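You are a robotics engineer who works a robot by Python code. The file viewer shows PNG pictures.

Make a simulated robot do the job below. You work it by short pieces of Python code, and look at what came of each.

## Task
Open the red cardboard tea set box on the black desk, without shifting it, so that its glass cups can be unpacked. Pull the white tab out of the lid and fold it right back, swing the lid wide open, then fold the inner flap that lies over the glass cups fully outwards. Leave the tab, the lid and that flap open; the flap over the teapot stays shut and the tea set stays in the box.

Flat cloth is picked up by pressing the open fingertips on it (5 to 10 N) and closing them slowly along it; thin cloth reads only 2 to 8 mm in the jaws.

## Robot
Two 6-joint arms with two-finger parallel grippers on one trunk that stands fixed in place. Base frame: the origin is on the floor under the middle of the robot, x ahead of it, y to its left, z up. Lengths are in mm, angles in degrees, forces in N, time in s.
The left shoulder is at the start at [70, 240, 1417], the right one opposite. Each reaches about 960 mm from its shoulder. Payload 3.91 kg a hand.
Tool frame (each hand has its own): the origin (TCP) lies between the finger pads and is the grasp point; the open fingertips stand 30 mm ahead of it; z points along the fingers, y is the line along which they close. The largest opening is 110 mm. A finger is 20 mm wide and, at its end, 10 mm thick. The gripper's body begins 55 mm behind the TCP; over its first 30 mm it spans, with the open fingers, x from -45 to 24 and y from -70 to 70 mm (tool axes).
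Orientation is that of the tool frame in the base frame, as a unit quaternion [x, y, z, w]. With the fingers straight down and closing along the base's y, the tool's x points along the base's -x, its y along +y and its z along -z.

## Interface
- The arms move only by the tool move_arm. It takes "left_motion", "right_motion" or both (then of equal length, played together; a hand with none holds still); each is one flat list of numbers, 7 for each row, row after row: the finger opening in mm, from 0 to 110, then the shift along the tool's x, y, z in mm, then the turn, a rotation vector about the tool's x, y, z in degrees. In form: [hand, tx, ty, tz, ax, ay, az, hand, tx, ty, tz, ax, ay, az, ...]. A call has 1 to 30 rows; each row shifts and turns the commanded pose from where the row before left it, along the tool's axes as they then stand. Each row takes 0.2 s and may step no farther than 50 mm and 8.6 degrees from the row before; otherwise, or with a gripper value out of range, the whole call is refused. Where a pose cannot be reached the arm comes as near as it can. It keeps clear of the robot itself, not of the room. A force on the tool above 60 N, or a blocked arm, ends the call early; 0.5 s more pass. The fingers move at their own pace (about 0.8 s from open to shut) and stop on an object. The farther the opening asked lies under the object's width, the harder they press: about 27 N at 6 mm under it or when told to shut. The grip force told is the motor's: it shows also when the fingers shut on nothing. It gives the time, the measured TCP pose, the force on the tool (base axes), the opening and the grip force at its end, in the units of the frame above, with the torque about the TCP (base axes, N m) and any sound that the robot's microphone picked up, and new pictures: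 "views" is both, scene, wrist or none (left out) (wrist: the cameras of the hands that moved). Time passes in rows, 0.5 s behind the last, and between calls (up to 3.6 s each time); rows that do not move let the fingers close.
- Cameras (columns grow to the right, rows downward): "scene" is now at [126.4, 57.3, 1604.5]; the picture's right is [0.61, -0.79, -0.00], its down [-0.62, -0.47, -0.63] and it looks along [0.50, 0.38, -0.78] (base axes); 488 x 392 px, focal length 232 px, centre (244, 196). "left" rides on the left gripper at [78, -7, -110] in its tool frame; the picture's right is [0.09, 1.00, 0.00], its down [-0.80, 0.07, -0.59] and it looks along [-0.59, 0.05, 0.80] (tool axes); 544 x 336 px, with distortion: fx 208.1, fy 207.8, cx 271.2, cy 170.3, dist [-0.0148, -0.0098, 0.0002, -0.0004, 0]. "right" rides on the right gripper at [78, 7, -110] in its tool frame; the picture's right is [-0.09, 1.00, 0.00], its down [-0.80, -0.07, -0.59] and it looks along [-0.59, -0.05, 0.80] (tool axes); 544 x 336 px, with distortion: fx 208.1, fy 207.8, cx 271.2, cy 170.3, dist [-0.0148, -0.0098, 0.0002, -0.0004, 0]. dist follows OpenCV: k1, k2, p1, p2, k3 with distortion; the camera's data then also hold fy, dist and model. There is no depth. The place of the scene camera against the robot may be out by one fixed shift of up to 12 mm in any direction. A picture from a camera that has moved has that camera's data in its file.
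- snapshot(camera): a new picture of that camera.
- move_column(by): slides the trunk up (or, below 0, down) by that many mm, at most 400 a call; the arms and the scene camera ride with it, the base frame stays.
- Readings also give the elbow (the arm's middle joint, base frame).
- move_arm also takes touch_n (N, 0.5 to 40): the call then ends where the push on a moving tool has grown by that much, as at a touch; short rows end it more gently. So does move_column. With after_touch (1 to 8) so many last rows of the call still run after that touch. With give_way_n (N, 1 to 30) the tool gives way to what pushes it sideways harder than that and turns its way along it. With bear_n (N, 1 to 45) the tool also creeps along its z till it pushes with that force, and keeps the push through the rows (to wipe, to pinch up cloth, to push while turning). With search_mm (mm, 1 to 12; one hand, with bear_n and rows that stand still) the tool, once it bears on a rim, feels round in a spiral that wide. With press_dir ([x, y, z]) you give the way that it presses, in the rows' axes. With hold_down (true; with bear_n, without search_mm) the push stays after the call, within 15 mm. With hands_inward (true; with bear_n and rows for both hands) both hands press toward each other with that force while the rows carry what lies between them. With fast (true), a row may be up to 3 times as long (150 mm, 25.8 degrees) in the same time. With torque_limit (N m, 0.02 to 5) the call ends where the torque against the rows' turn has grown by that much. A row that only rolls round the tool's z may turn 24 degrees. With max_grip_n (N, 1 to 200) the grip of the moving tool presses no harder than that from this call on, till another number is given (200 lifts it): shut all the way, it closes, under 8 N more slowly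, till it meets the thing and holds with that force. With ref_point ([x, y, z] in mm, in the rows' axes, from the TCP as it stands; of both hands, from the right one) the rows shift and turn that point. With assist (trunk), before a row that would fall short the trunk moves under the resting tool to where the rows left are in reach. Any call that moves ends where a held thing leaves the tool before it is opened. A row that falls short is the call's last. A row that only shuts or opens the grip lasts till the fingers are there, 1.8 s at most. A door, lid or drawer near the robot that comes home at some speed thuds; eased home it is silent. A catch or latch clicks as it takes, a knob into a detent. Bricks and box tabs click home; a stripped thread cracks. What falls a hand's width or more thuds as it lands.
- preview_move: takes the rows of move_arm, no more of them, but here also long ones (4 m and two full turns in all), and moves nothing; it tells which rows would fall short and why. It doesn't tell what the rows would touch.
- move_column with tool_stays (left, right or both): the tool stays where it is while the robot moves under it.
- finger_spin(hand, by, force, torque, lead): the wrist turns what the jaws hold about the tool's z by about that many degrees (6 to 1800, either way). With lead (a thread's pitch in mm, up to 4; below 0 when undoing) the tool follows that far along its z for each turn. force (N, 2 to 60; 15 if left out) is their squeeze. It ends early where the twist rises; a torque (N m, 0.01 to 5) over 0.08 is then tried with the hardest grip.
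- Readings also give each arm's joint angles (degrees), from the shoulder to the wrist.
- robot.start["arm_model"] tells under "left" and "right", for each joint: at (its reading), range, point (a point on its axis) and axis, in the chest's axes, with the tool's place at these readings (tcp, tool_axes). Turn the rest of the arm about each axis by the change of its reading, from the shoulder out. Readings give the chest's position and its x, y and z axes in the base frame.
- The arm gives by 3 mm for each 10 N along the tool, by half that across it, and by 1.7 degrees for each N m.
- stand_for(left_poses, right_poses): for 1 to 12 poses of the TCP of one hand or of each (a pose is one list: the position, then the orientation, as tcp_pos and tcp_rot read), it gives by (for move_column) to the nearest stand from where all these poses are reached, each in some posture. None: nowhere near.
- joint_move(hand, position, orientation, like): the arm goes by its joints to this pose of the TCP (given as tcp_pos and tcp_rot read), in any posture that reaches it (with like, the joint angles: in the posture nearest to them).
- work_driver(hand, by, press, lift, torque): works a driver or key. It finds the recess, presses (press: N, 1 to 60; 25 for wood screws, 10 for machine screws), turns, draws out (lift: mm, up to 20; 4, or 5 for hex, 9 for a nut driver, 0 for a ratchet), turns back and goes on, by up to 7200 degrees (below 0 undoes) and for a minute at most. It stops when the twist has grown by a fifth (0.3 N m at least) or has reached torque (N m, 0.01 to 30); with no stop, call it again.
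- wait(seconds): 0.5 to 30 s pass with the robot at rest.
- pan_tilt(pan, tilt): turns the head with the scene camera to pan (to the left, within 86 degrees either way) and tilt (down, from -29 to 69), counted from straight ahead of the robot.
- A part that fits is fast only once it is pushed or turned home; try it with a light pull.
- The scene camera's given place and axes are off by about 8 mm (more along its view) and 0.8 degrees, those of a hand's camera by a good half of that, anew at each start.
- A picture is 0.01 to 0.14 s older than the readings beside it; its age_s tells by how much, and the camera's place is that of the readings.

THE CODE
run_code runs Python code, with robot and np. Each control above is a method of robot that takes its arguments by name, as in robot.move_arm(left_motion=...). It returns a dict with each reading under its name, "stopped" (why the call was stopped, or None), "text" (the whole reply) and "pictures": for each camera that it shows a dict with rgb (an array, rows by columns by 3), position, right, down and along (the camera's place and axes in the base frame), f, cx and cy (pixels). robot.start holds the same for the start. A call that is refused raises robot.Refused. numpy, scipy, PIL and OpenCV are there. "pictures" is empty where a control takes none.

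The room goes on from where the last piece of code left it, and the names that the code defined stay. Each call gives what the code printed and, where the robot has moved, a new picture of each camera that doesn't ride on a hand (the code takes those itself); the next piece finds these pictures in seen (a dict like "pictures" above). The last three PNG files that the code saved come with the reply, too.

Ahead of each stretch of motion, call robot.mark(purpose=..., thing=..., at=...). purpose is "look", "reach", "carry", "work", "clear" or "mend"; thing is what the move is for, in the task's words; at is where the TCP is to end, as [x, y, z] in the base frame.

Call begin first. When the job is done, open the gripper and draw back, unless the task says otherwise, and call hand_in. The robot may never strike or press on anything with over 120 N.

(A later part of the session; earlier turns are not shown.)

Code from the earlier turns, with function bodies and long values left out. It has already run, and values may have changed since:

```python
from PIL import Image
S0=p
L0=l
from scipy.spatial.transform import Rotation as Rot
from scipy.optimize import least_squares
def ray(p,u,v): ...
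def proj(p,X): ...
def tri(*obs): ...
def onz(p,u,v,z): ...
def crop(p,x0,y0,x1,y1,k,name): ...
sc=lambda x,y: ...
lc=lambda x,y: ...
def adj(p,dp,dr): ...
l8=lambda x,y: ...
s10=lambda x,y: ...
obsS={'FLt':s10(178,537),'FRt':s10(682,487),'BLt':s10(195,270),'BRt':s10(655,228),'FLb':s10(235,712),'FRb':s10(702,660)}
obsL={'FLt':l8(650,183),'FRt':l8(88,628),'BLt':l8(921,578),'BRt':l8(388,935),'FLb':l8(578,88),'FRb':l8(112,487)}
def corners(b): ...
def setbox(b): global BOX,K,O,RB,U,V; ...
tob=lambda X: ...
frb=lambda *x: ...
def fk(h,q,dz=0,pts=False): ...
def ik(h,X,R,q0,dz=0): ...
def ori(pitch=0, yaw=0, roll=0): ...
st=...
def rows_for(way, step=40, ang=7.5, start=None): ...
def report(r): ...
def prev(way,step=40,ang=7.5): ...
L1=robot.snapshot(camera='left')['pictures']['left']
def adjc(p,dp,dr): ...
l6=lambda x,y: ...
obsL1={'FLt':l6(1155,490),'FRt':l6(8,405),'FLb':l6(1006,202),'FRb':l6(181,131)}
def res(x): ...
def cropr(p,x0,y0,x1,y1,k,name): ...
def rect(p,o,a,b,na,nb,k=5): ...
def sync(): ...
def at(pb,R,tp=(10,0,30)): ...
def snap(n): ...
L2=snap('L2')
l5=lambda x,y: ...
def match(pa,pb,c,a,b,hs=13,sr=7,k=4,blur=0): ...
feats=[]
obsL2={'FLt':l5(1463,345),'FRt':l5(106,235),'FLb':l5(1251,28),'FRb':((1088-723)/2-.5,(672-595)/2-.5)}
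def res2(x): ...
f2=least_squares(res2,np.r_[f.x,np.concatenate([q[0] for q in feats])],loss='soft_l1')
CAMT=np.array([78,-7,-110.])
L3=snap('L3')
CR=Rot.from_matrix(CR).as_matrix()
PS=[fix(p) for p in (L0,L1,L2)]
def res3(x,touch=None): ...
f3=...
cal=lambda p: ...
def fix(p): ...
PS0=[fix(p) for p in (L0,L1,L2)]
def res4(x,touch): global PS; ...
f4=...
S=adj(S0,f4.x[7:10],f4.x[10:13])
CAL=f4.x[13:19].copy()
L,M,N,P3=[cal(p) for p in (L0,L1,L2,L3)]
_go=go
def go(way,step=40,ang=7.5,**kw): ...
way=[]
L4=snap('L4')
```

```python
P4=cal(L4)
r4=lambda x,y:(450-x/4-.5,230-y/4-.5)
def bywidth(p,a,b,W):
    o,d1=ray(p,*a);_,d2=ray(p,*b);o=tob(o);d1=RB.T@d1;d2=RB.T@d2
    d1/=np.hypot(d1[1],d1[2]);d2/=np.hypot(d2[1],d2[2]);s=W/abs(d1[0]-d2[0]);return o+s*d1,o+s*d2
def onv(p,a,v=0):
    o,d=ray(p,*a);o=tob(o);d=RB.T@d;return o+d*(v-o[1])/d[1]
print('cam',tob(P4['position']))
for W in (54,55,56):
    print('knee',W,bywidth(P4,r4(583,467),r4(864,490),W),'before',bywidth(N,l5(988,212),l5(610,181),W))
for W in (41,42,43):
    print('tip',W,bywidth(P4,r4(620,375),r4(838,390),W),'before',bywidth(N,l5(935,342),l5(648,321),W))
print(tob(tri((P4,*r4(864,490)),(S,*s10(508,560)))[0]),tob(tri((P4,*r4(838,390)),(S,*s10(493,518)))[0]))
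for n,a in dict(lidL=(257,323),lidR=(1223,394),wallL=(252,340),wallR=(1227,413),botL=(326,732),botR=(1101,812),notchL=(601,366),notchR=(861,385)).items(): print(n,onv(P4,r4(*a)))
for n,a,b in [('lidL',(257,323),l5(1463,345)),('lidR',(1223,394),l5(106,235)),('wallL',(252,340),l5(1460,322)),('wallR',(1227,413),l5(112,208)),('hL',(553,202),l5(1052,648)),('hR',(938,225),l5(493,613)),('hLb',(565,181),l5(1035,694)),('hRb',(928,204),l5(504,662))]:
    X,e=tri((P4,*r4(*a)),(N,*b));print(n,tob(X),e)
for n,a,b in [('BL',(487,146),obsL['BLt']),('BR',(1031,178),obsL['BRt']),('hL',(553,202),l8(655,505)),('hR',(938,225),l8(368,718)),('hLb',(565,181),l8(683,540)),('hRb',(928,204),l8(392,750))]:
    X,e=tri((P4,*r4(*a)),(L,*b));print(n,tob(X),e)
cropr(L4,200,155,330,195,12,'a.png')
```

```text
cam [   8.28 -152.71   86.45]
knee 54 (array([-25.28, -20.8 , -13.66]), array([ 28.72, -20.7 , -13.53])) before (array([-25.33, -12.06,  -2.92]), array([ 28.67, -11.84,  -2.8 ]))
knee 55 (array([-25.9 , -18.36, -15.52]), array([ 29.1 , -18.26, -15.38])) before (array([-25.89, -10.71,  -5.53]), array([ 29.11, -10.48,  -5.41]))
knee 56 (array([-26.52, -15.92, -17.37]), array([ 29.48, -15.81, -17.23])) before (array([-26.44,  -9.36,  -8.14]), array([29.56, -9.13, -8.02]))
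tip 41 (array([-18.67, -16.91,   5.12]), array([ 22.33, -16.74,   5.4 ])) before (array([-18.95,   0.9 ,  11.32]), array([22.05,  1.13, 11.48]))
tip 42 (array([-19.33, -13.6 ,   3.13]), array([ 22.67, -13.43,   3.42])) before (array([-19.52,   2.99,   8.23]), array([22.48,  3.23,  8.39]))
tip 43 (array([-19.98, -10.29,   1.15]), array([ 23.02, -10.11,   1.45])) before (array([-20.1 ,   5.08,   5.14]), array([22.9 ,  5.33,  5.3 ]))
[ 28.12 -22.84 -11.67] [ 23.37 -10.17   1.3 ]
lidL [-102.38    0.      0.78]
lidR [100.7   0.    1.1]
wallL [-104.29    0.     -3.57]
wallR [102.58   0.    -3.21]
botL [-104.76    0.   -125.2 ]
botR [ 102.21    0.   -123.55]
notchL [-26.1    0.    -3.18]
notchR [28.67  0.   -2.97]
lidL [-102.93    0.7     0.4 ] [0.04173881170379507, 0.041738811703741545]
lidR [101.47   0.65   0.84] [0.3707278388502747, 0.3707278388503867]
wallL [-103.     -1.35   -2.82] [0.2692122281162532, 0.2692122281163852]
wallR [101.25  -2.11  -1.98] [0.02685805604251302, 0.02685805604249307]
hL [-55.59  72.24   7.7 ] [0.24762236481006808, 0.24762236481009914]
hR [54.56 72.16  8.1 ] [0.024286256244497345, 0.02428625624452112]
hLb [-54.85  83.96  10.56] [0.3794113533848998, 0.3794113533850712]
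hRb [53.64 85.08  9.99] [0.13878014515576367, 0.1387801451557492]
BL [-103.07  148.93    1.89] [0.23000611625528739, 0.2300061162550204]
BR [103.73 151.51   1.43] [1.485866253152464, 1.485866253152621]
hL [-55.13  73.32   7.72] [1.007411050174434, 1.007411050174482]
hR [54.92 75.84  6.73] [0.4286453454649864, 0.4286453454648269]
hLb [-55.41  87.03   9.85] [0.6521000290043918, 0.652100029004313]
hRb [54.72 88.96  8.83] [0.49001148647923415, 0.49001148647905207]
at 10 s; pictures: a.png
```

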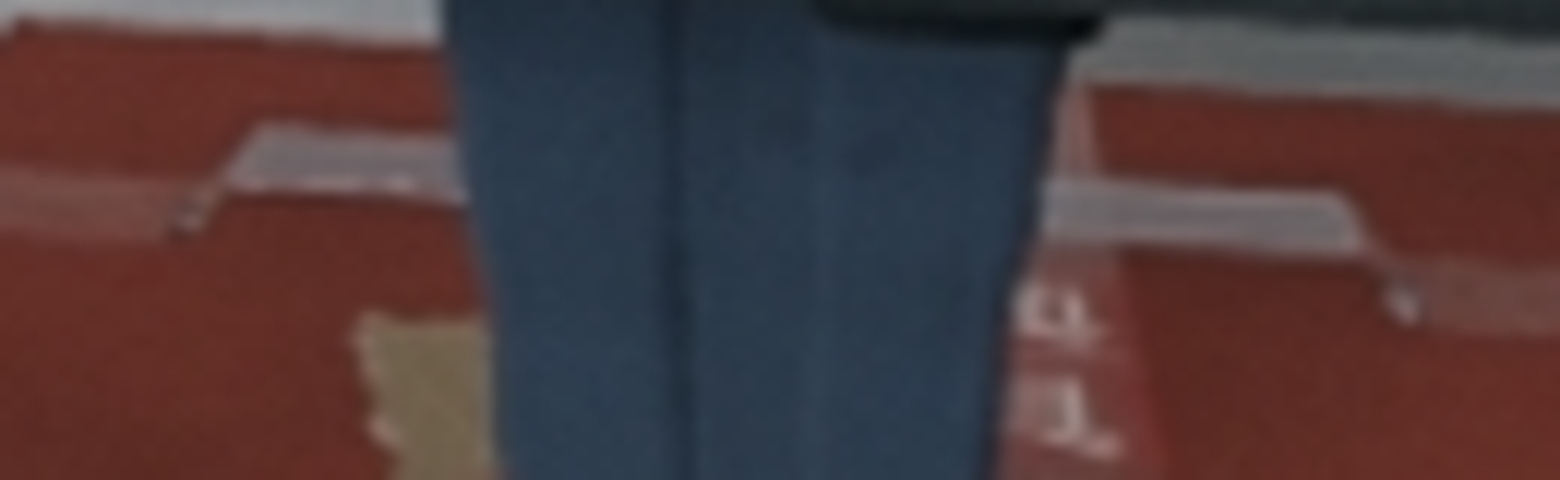

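```python
HT=np.array([0,-22.])
def tabpose(th,p,d):
    ph=np.radians(th-39);tip=HT+29.7*np.array([-np.sin(ph),np.cos(ph)]);a=np.radians(max(90+p,th+4))
    c=tip-d*np.array([np.cos(a),np.sin(a)]);R=ori(p);return at((1.5,c[0],c[1]),R),R
way=[(*tabpose(th,p,d),0,n) for th,p,d,n in [(80,37,5,3),(92,42,5.5,4),(104,46,6,4),(116,50,6,4),(128,53,6.5,4),(140,56,6.5,4)]]
print([tob(w[0]+w[1]@[10,0,30]) for w in way]);print(tob(way[-1][0]+way[-1][1]@CAMT))
prev(way)
robot.mark(purpose='work',thing='white tab',at=list(way[-1][0]))
r=go(way,touch_n=2.0)
L5=snap('L5')
cropr(L5,90,10,450,230,4,'b.png')
crop(robot.snapshot(camera='scene')['pictures']['scene'],160,140,260,230,10,'a.png')
```

```text
[array([  1.5 , -16.48,  -3.58]), array([  1.5 , -20.04,  -8.21]), array([  1.5 , -22.6 , -13.62]), array([  1.5 , -24.34, -19.18]), array([  1.5 , -24.5 , -25.39]), array([  1.5 , -23.77, -31.3 ])]
[   8.5  -177.86   -9.39]
23 every row is in reach
stopped None t 15.6 
 tcp [  3.81 -42.47  -6.89] tip [  3.91 -17.59 -23.66] z [ 0.    0.83 -0.56] y [-1.  0. -0.] 
 F [-0.14  1.27  0.7 ] T [ 0.04 -0.01  0.03] w 0.0 g 20.3 q [-9.7, 25.1, 0.0, 91.2, -26.9, -48.7, 69.9]
  > left joints allow a turn about the tool's z of: [240.0, -100.0]
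 rows 23 err [ 2.31  0.58 -0.66] [-0.09 -0.11 -0.14]
 corner [  3.92 -23.18 -31.95]
at 16 s; pictures: scene, b.png, a.png
```

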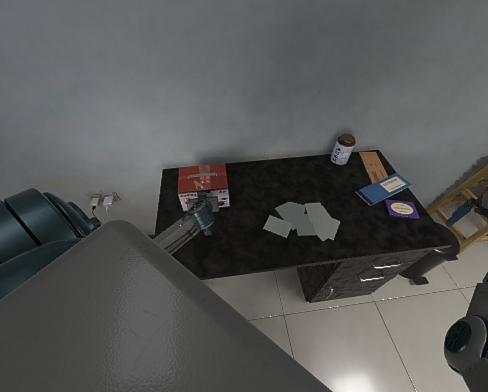

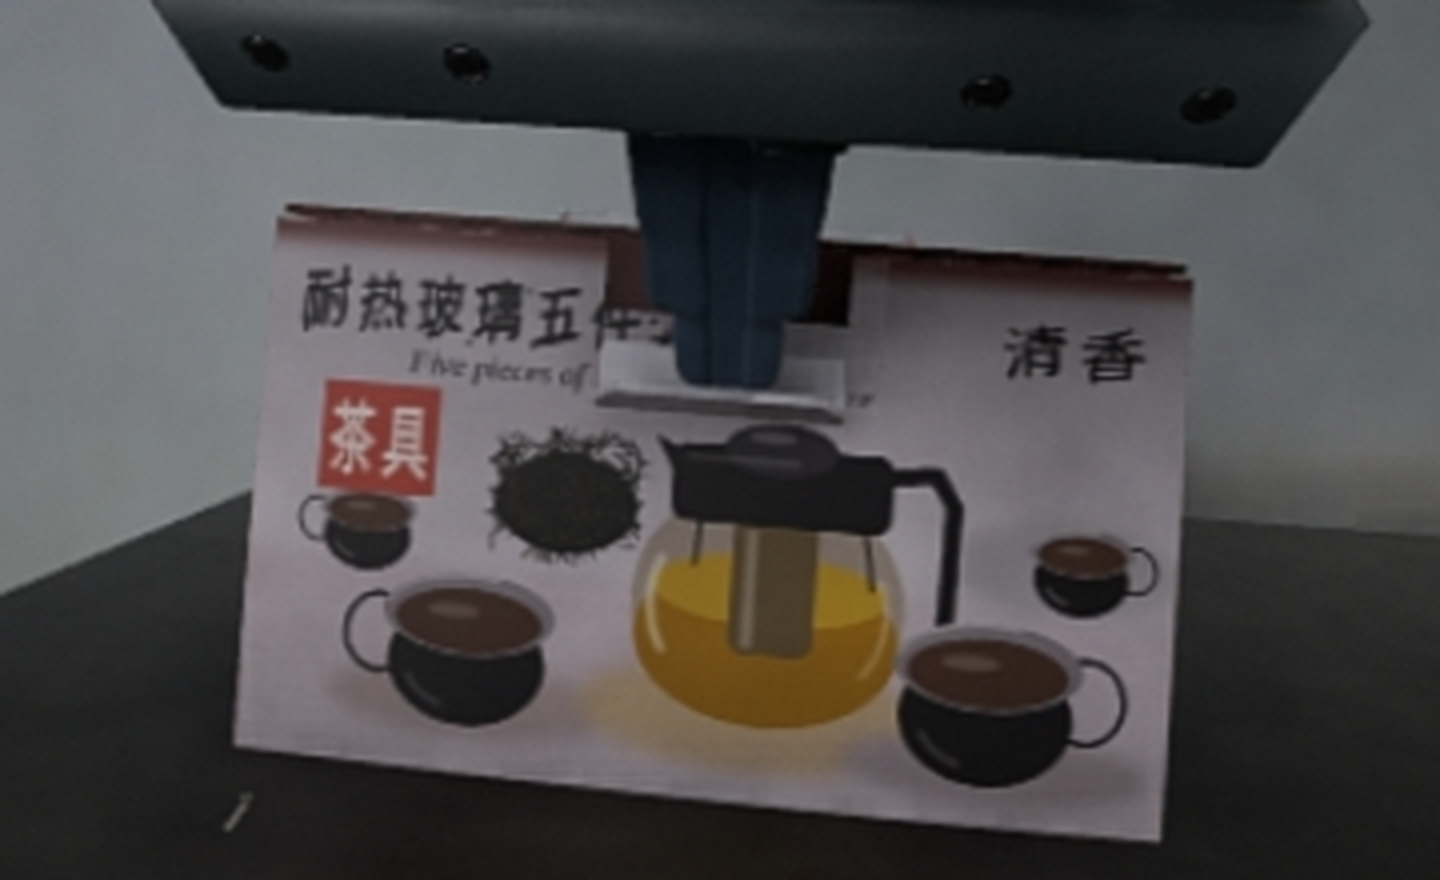

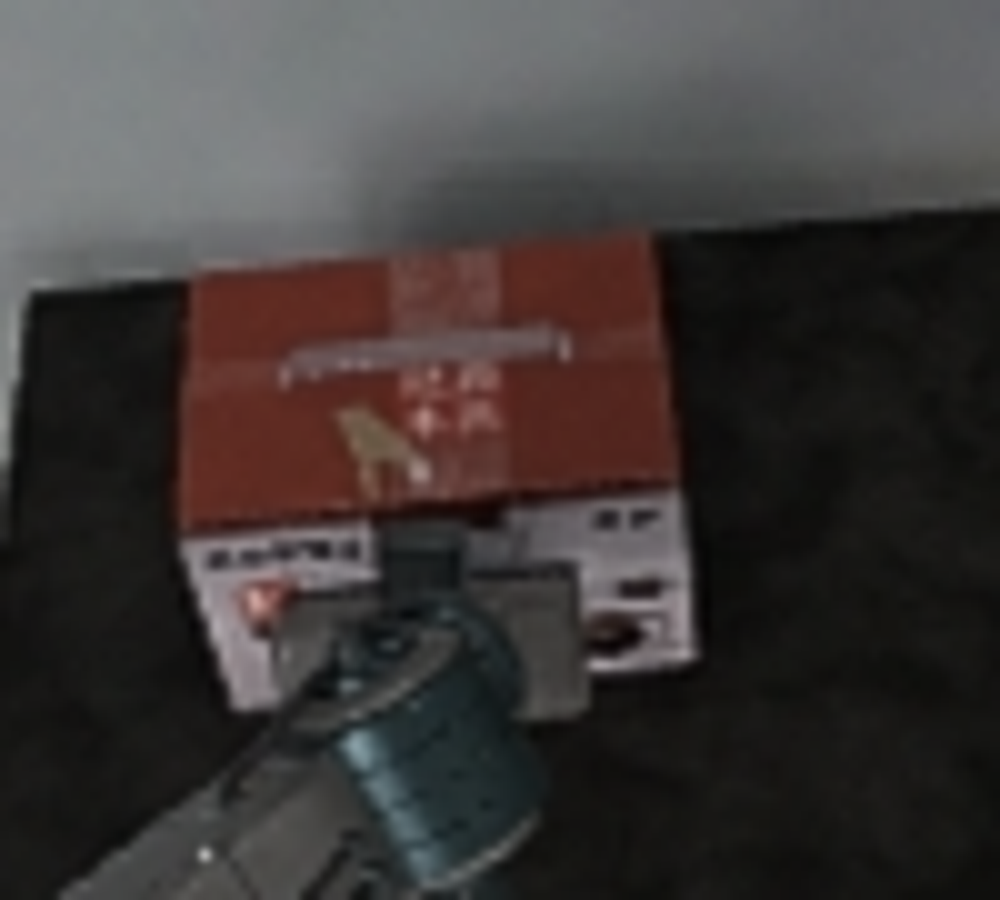

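```python
P5=cal(L5)
def cropg(p,x0,y0,x1,y1,k,name,g=1.5,rot=True):
    im=Image.fromarray(np.clip(p['rgb'].astype(float)*g,0,255).astype(np.uint8)).crop((x0,y0,x1,y1)).resize(((x1-x0)*k,(y1-y0)*k),Image.BICUBIC)
    (im.rotate(180) if rot else im).save(name)
cropg(L5,225,115,315,180,16,'a.png',1.8)
print(tob(P5['position']))
for n,a in dict(lidL=(286,206),lidR=(1187,268),wallL=(277,217),wallR=(1193,281),botL=(234,745),botR=(1161,841),notchLb=(604,308),notchRb=(849,325),hingeL=(600,341),hingeR=(845,360),kneeL=(596,403),kneeR=(845,422)).items(): print(n,onv(P5,r4(*a),-1))
print(bywidth(P5,r4(596,403),r4(845,422),54.2),bywidth(P5,r4(612,390),r4(828,408),41.7))
```

```text
[   9.54 -186.25   -9.55]
lidL [-100.97   -1.      0.08]
lidR [101.61  -1.    -0.18]
wallL [-102.89   -1.     -2.61]
wallR [103.01  -1.    -2.91]
botL [-102.16   -1.   -123.12]
botR [ 102.59   -1.   -122.46]
notchLb [-24.9   -1.   -17.96]
notchRb [ 29.65  -1.   -17.74]
hingeL [-25.23  -1.   -25.37]
hingeR [ 29.26  -1.   -25.46]
kneeL [-25.07  -1.   -39.17]
kneeR [ 30.11  -1.   -38.95]
(array([-24.45,  -4.3 , -38.64]), array([ 29.75,  -4.26, -38.44])) (array([-17.65, -25.06, -32.58]), array([ 24.05, -25.08, -32.74]))
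at 16 s; pictures: a.png
```

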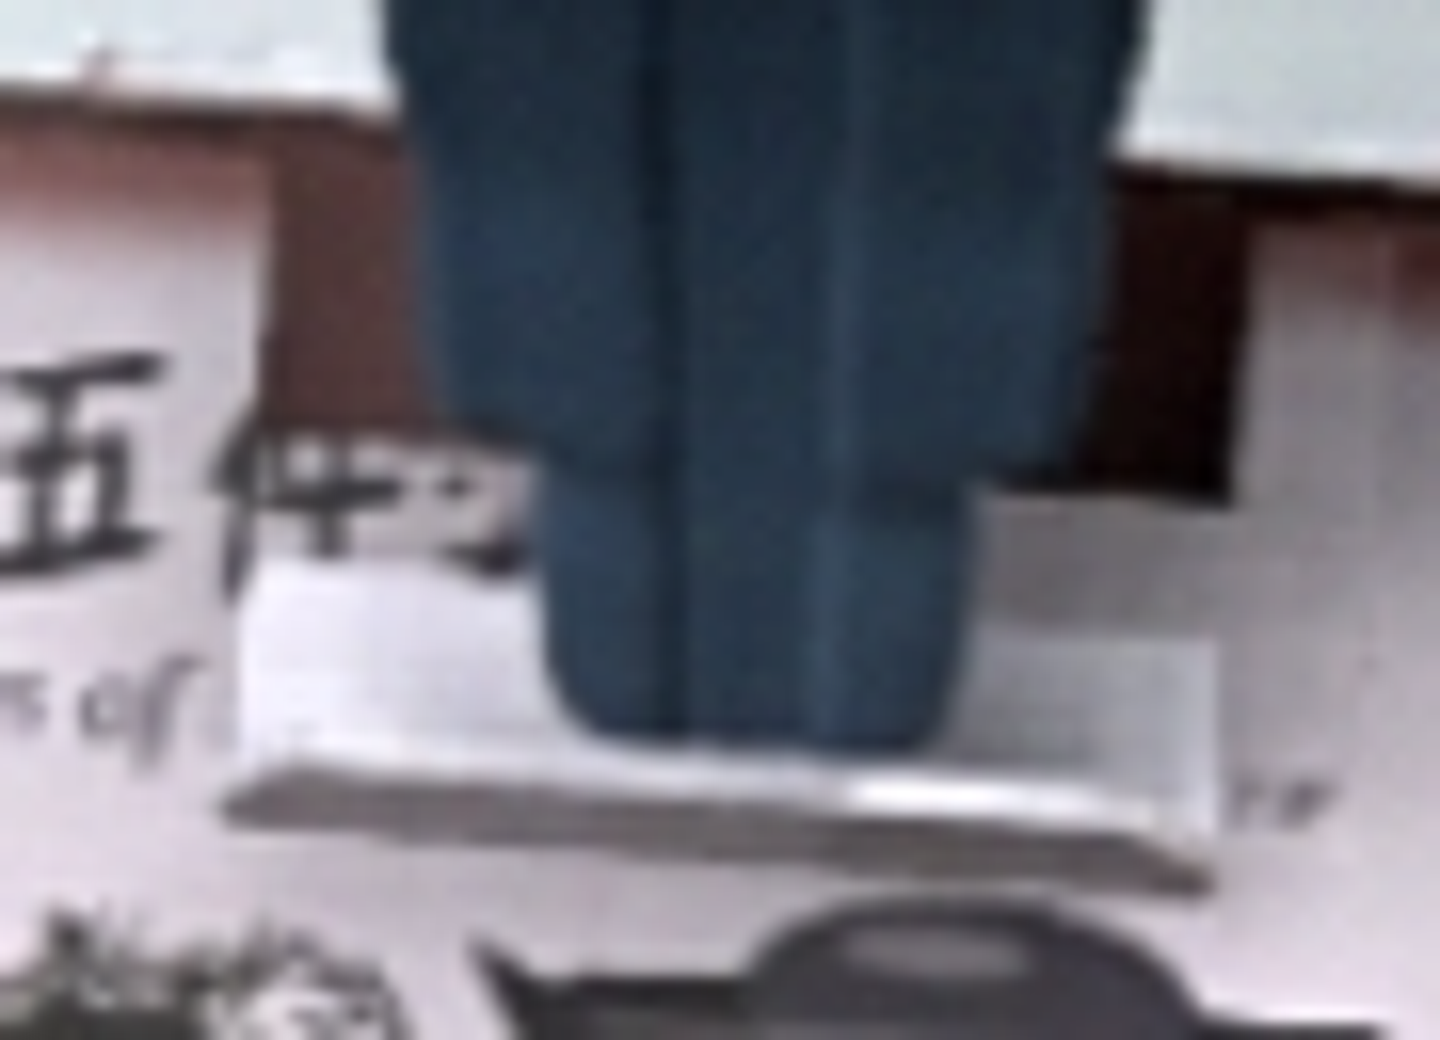

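```python
way=[]
for v,z,p,n in [(-20,-35.3,59,4),(-16.5,-38.8,62,5),(-13.5,-41.8,65,5)]:
    R=ori(p);way.append((at((3,v,z),R),R,0,n))
way.append((*way[-1][:3],2))
robot.mark(purpose='work',thing='white tab',at=list(way[-1][0]))
r=go(way,touch_n=1.8)
L6=snap('L6')
cropg(L6,90,10,450,230,4,'b.png')
cropg(L6,225,115,315,180,16,'a.png',1.8)
```

```text
stopped stopped in row 9 (left hand): the force on the tool changed by as much as was asked; the commanded pose now lies on the row's line, as far along as the tool got t 17.8 
 tcp [  2.27 -39.92 -12.89] tip [  2.33 -13.67 -27.42] z [ 0.    0.87 -0.48] y [-1.  0.  0.] 
 F [0.07 0.35 0.2 ] T [-0.02  0.02 -0.04] w 0.0 g 20.3 q [-9.8, 23.5, 0.0, 88.5, -36.6, -45.0, 76.3]
  > left joints allow a turn about the tool's z of: [250.0, -90.0]
  > stopped in row 9 (left hand): the force on the tool changed by as much as was asked; the commanded pose now lies on the row's line, as far along as the tool got
 rows 16 err [-0.73 -3.45  7.17] [-2.78  2.83 -0.16]
 corner [  2.31 -18.51 -36.17]
at 18 s; pictures: scene, b.png, a.png
```

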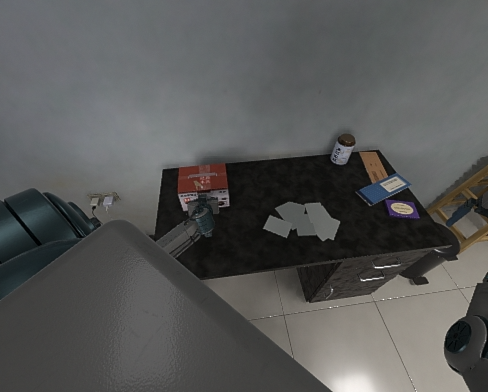

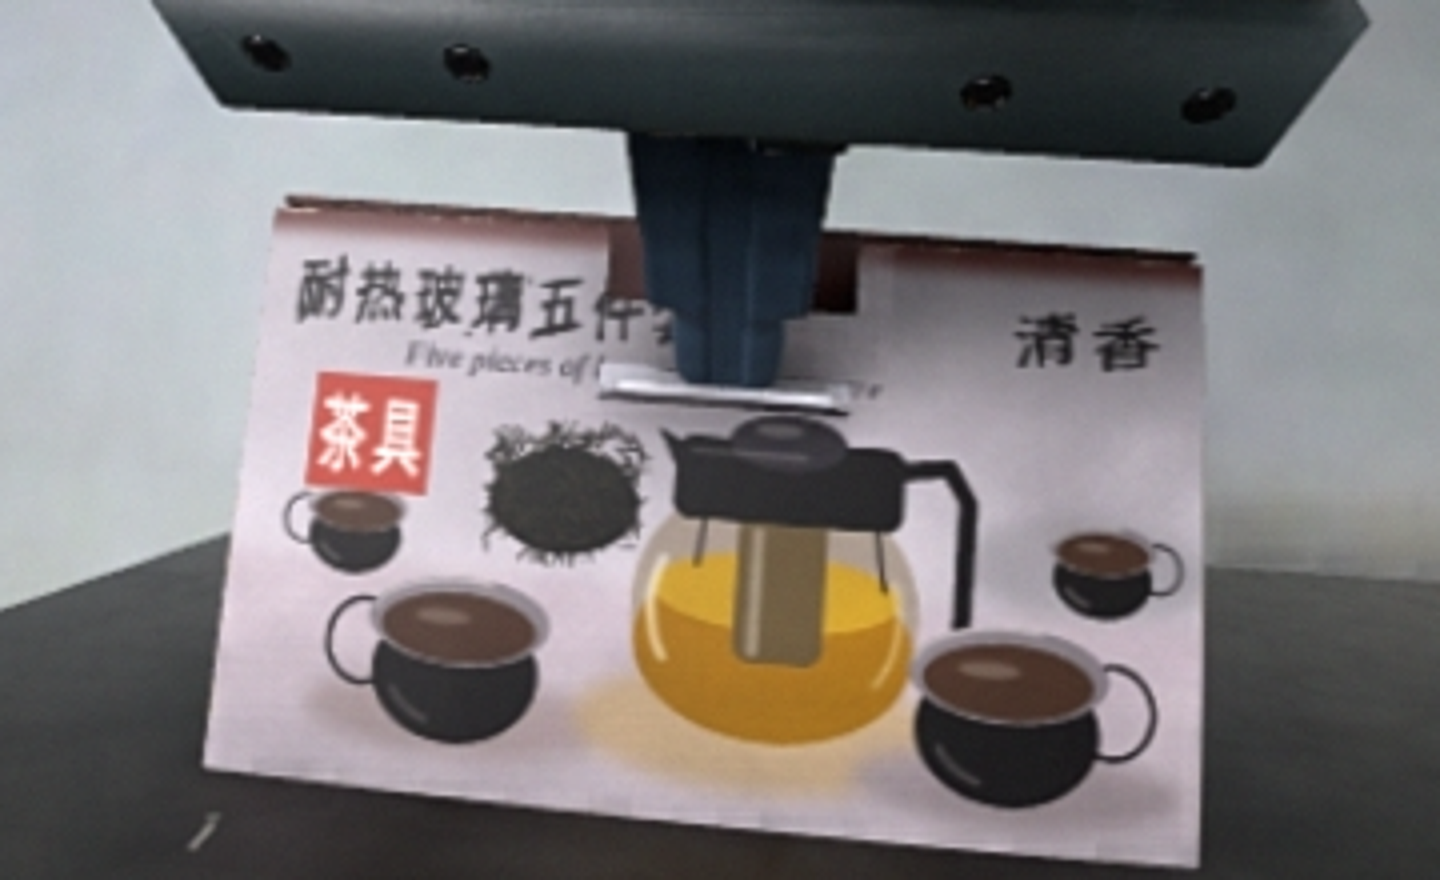

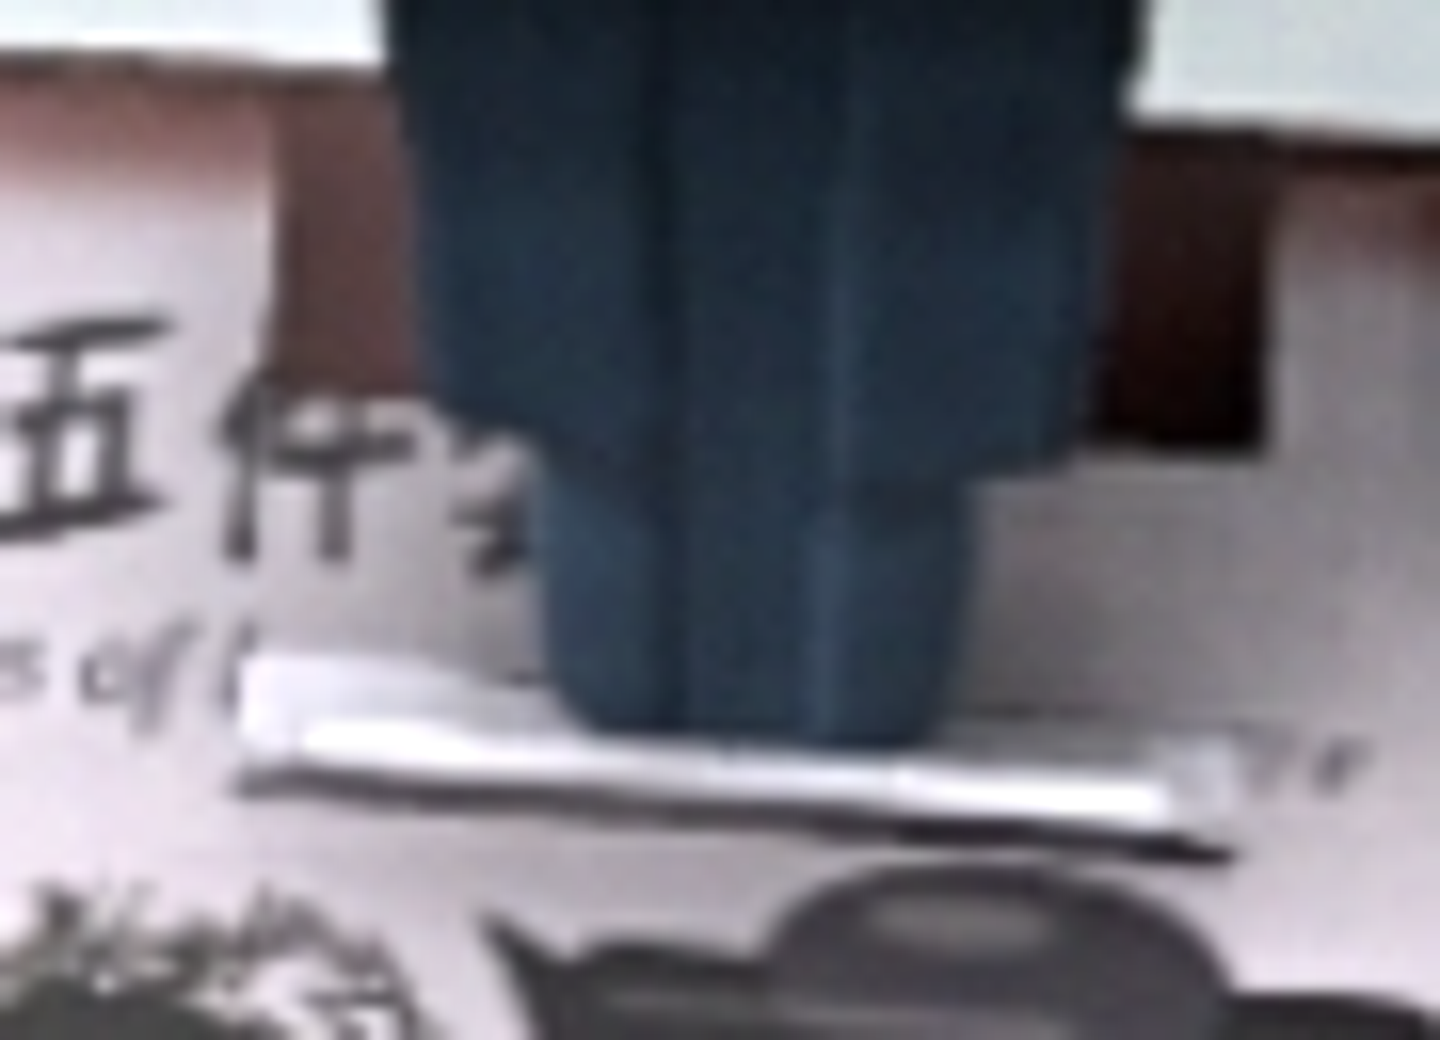

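```python
P6=cal(L6)
print(bywidth(P6,r4(600,398),r4(848,414),54.2),bywidth(P6,r4(614,385),r4(832,400),41.7))
UP=(-9,0,30)
print('upper',tob(st['X']+st['R']@UP))
way=[]
for v,z,p,n in [(-8,-11,57,2),(-3,-7,55,3),(6.5,-7,55,19)]:
    R=ori(p);way.append((at((2,v,z),R,UP),R,0,n))
robot.mark(purpose='reach',thing='lid',at=list(way[-1][0]))
r=go(way,touch_n=1.3)
print('upper',tob(st['X']+st['R']@UP))
L7=snap('L7')
cropg(L7,90,10,450,230,4,'b.png')
cropg(L7,215,95,325,180,14,'a.png',1.8)
```

```text
(array([-24.68,   2.24, -39.66]), array([ 29.52,   2.28, -39.05])) (array([-17.97, -21.19, -35.5 ]), array([ 23.73, -21.18, -35.24]))
upper [  2.35  -9.31 -19.55]
stopped stopped in row 12 (left hand): the force on the tool changed by as much as was asked; the commanded pose now lies on the row's line, as far along as the tool got t 20.8 
 tcp [  0.4  -29.66   3.21] tip [  0.34  -4.97 -13.83] z [-0.    0.82 -0.57] y [-1. -0. -0.] 
 F [ 0.49 -1.63  0.1 ] T [-0.04  0.   -0.01] w 0.0 g 20.0 q [-8.7, 26.6, 0.0, 91.4, -24.0, -50.0, 68.4]
  > left joints allow a turn about the tool's z of: [240.0, -100.0]
  > stopped in row 12 (left hand): the force on the tool changed by as much as was asked; the commanded pose now lies on the row's line, as far along as the tool got
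 rows 24 err [-1.6  -6.42  0.37] [ 0.24 -0.31  0.17]
 corner [  0.37 -10.65 -22.06]
upper [ 0.32  0.15 -6.43]
at 21 s; pictures: scene, b.png, a.png
```

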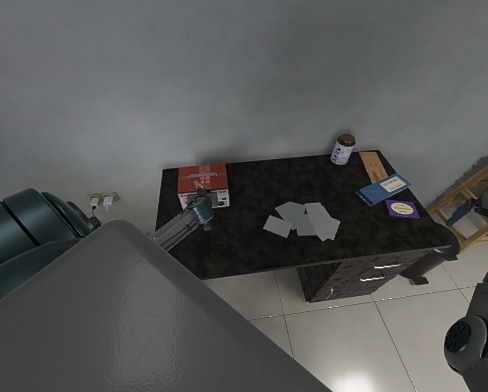

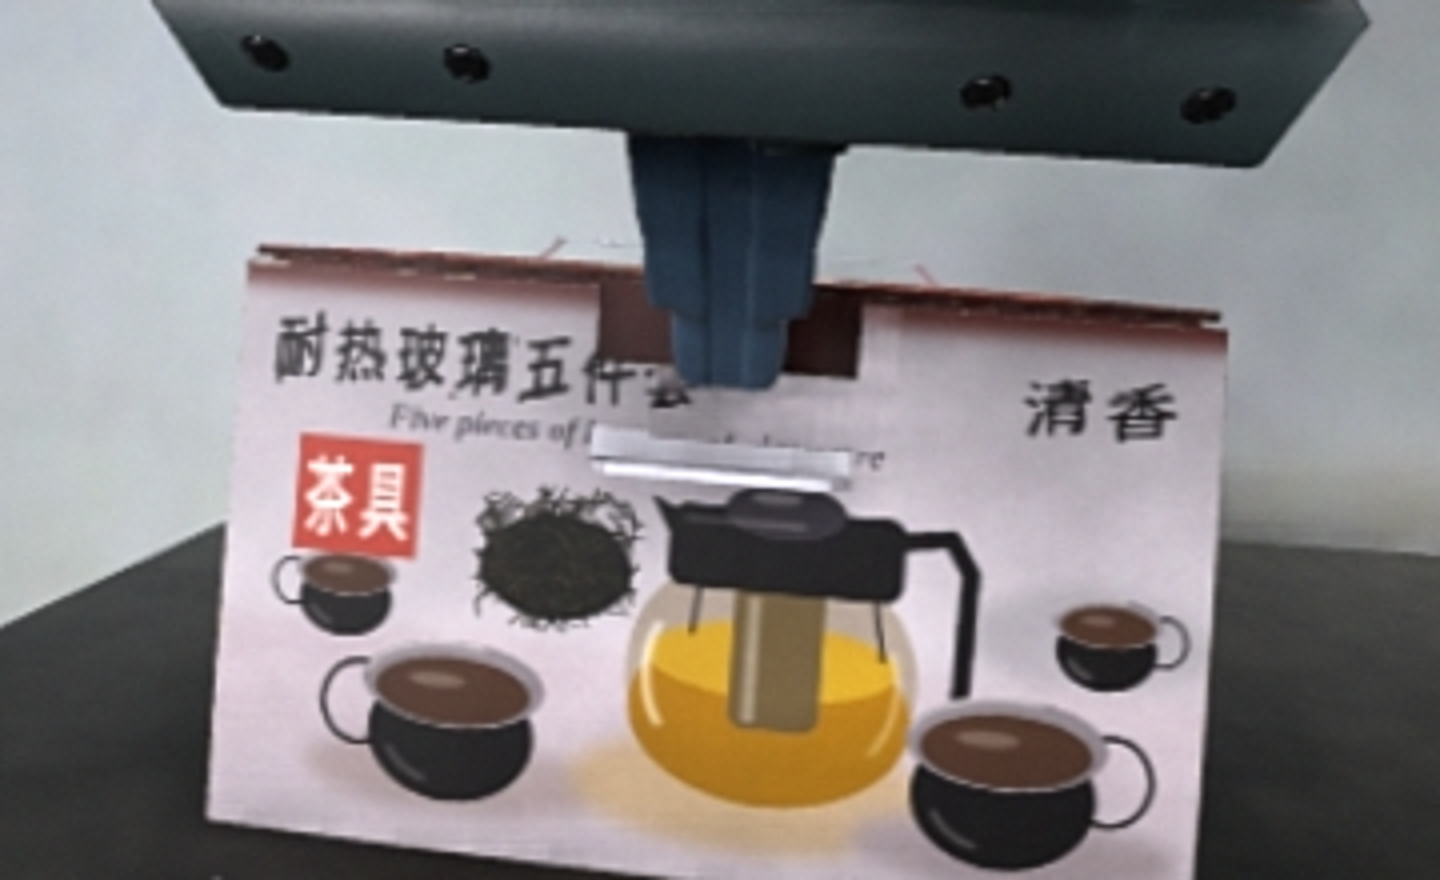

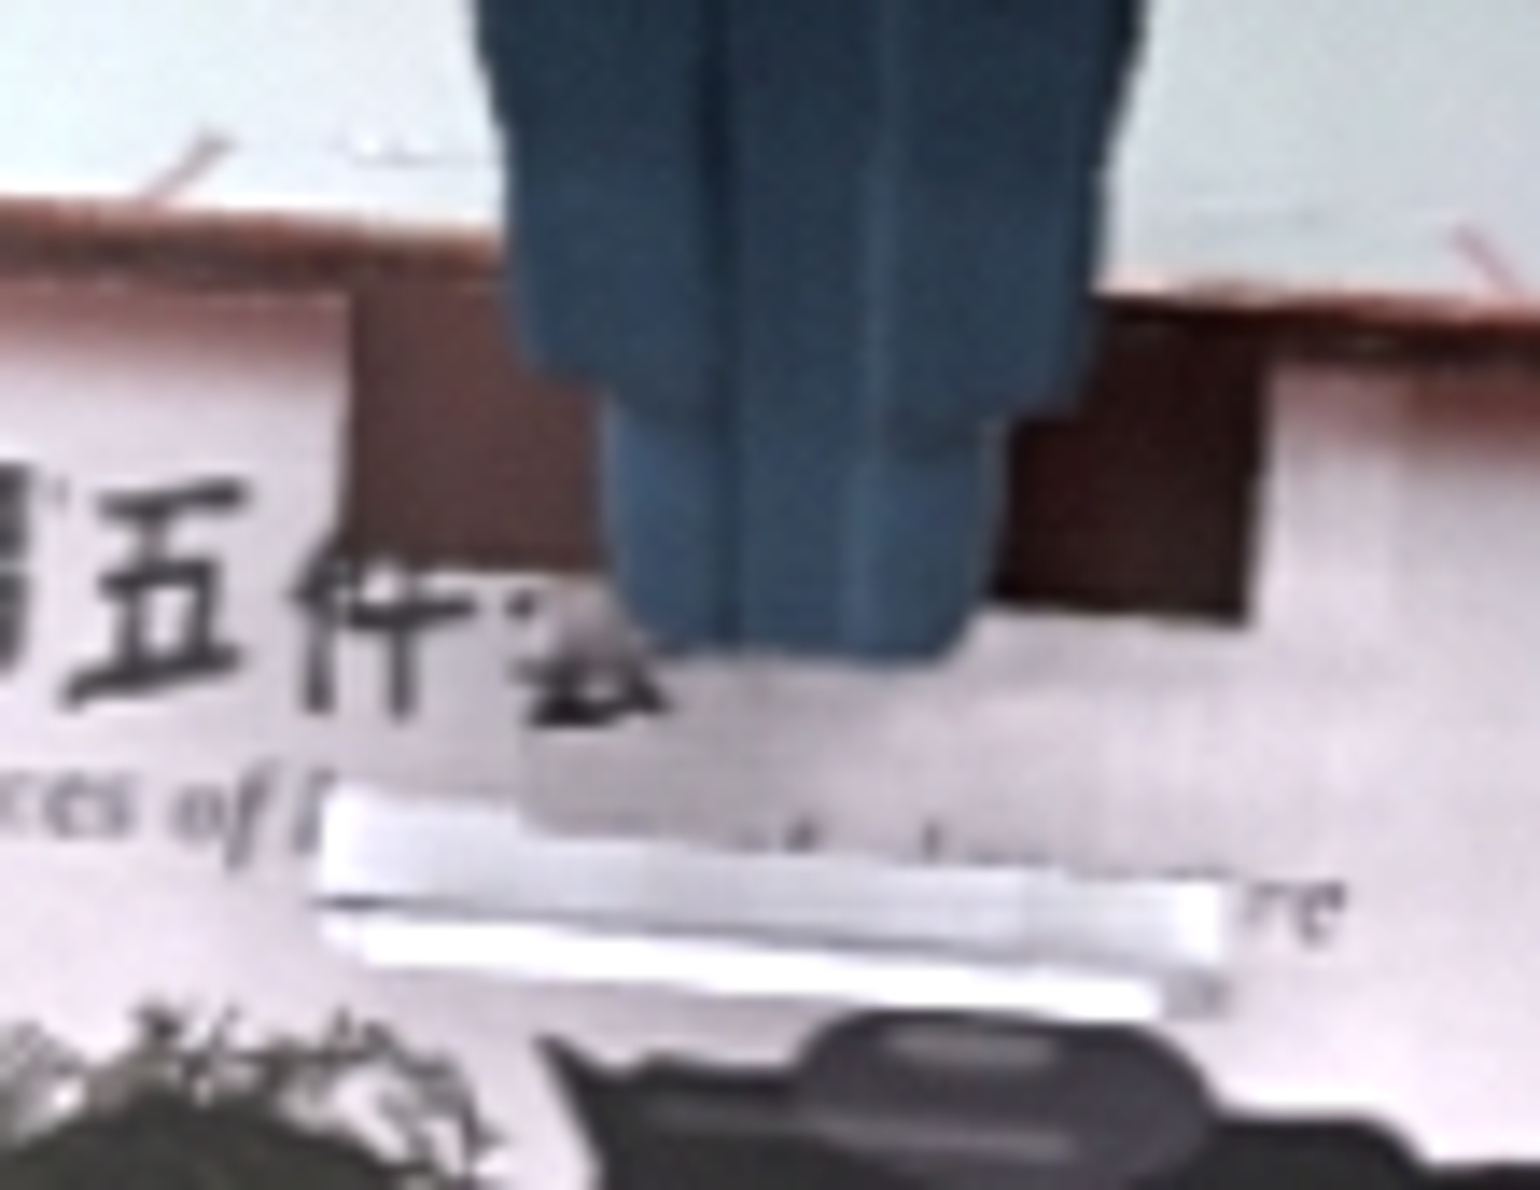

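```python
HL=np.array([150.5,-1.5])
def lidpt(p0,a):
    a=np.radians(a);d=np.array(p0)-HL;return HL+np.array([np.cos(a)*d[0]+np.sin(a)*d[1],-np.sin(a)*d[0]+np.cos(a)*d[1]])
c0=tob(st['X']+st['R']@UP);R=st['R']
way=[(at((c0[0],*lidpt(c0[1:],a)),R,UP),R,0,1) for a in np.arange(1,9)*0.7]
pd=R.T@RB@np.array([0,1,-0.02]);print(pd)
robot.mark(purpose='work',thing='lid',at=list(way[-1][0]))
r=go(way,bear_n=2.2,press_dir=[float(x) for x in pd])
print('upper',tob(st['X']+st['R']@UP))
L8=snap('L8')
cropg(L8,90,10,450,230,4,'b.png')
```

```text
[-0.55 -0.    0.83]
stopped None t 22.8 
 tcp [  1.25 -29.38  16.91] tip [ 1.18 -4.67 -0.11] z [-0.    0.82 -0.57] y [-1. -0. -0.] 
 F [-0.65 -2.33  0.2 ] T [-0.04  0.    0.  ] w 0.0 g 19.6 q [-8.9, 27.6, 0.0, 93.6, -22.5, -52.0, 67.6]
  > left joints allow a turn about the tool's z of: [240.0, -100.0]
 rows 8 err [ 0.85  0.04 -1.  ] [ 0.02 -0.05  0.04]
 corner [  1.21 -10.35  -8.35]
upper [1.15 0.43 7.3 ]
at 23 s; pictures: scene, b.png
```

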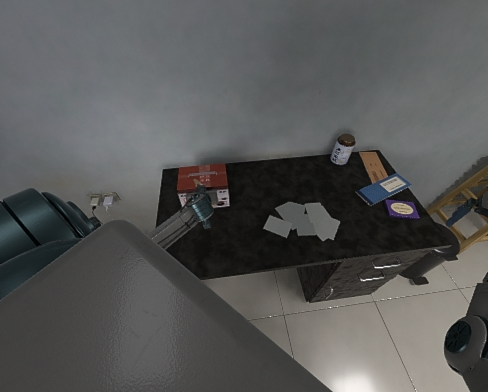

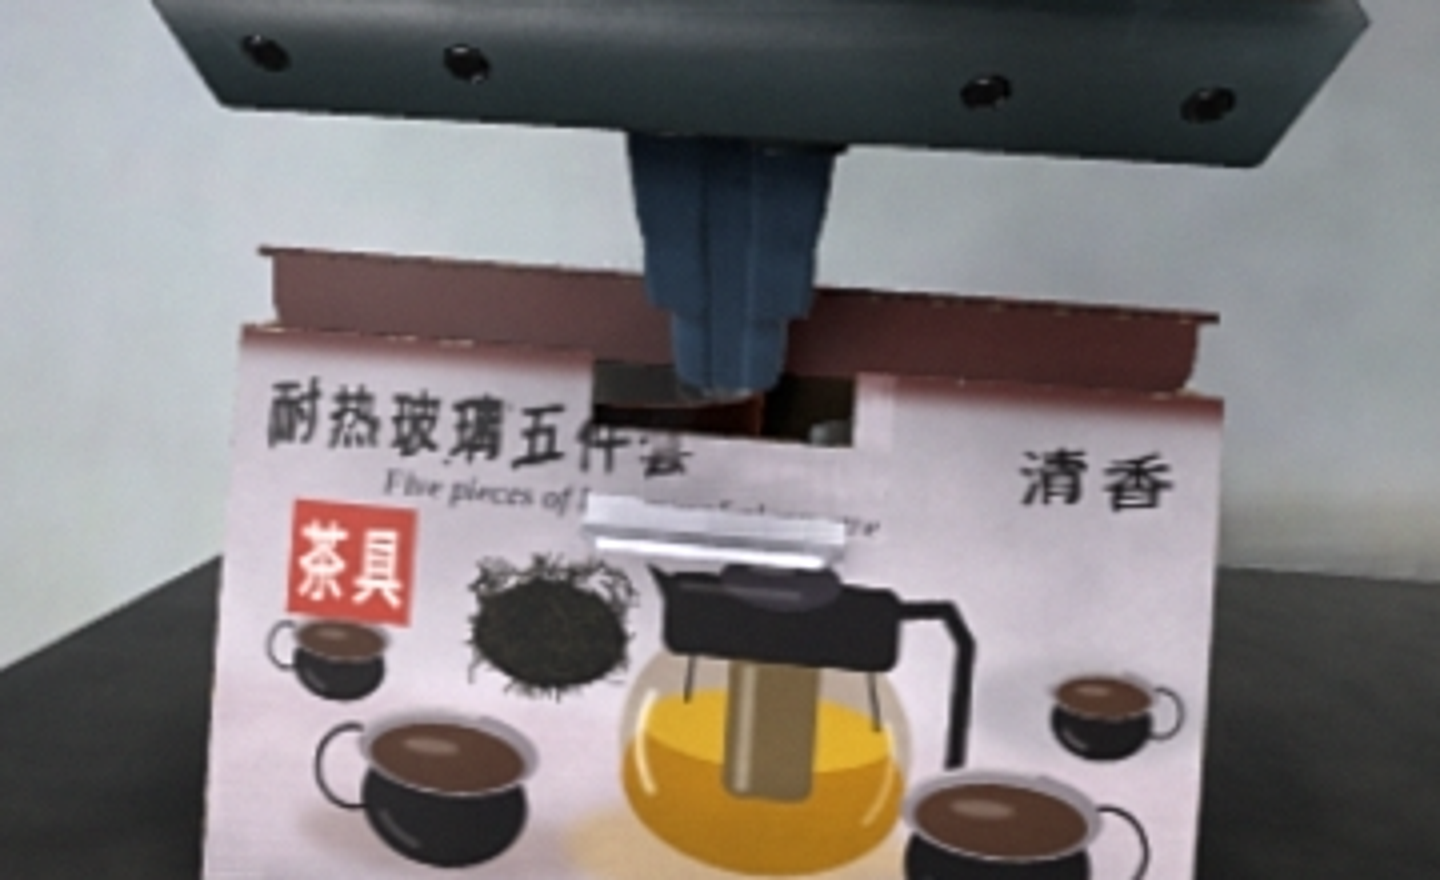

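```python
c0=tob(st['X']+st['R']@UP);R=st['R']
way=[(at((c0[0],*lidpt(c0[1:],a)),R,UP),R,0,1) for a in np.arange(1,12)*1.35]
pd=R.T@RB@np.array([0,np.cos(np.radians(10)),-np.sin(np.radians(10))]);print(pd)
robot.mark(purpose='work',thing='lid',at=list(way[-1][0]))
r=go(way,bear_n=2.2,press_dir=[float(x) for x in pd])
print('upper',tob(st['X']+st['R']@UP))
L9=snap('L9')
cropg(L9,90,10,450,230,4,'b.png')
cropg(L9,0,0,544,336,2,'a.png')
crop(L0,430,0,520,60,12,'c.png')
```

```text
[-0.42 -0.    0.91]
stopped None t 25.5 
 tcp [  2.76 -22.52  55.41] tip [ 2.71  2.21 38.43] z [-0.    0.82 -0.57] y [-1. -0. -0.] 
 F [-1.28 -0.84 -0.4 ] T [ 0.01 -0.    0.02] w 0.0 g 20.4 q [-8.7, 30.9, 0.0, 98.5, -18.2, -56.6, 65.8]
  > left joints allow a turn about the tool's z of: [230.0, -100.0]
 rows 11 err [ 1.51 -0.41  0.33] [ 0.04 -0.09 -0.02]
 corner [ 2.75 -3.45 30.18]
upper [ 2.68  7.3  45.85]
at 26 s; pictures: scene, b.png, a.png, c.png
```

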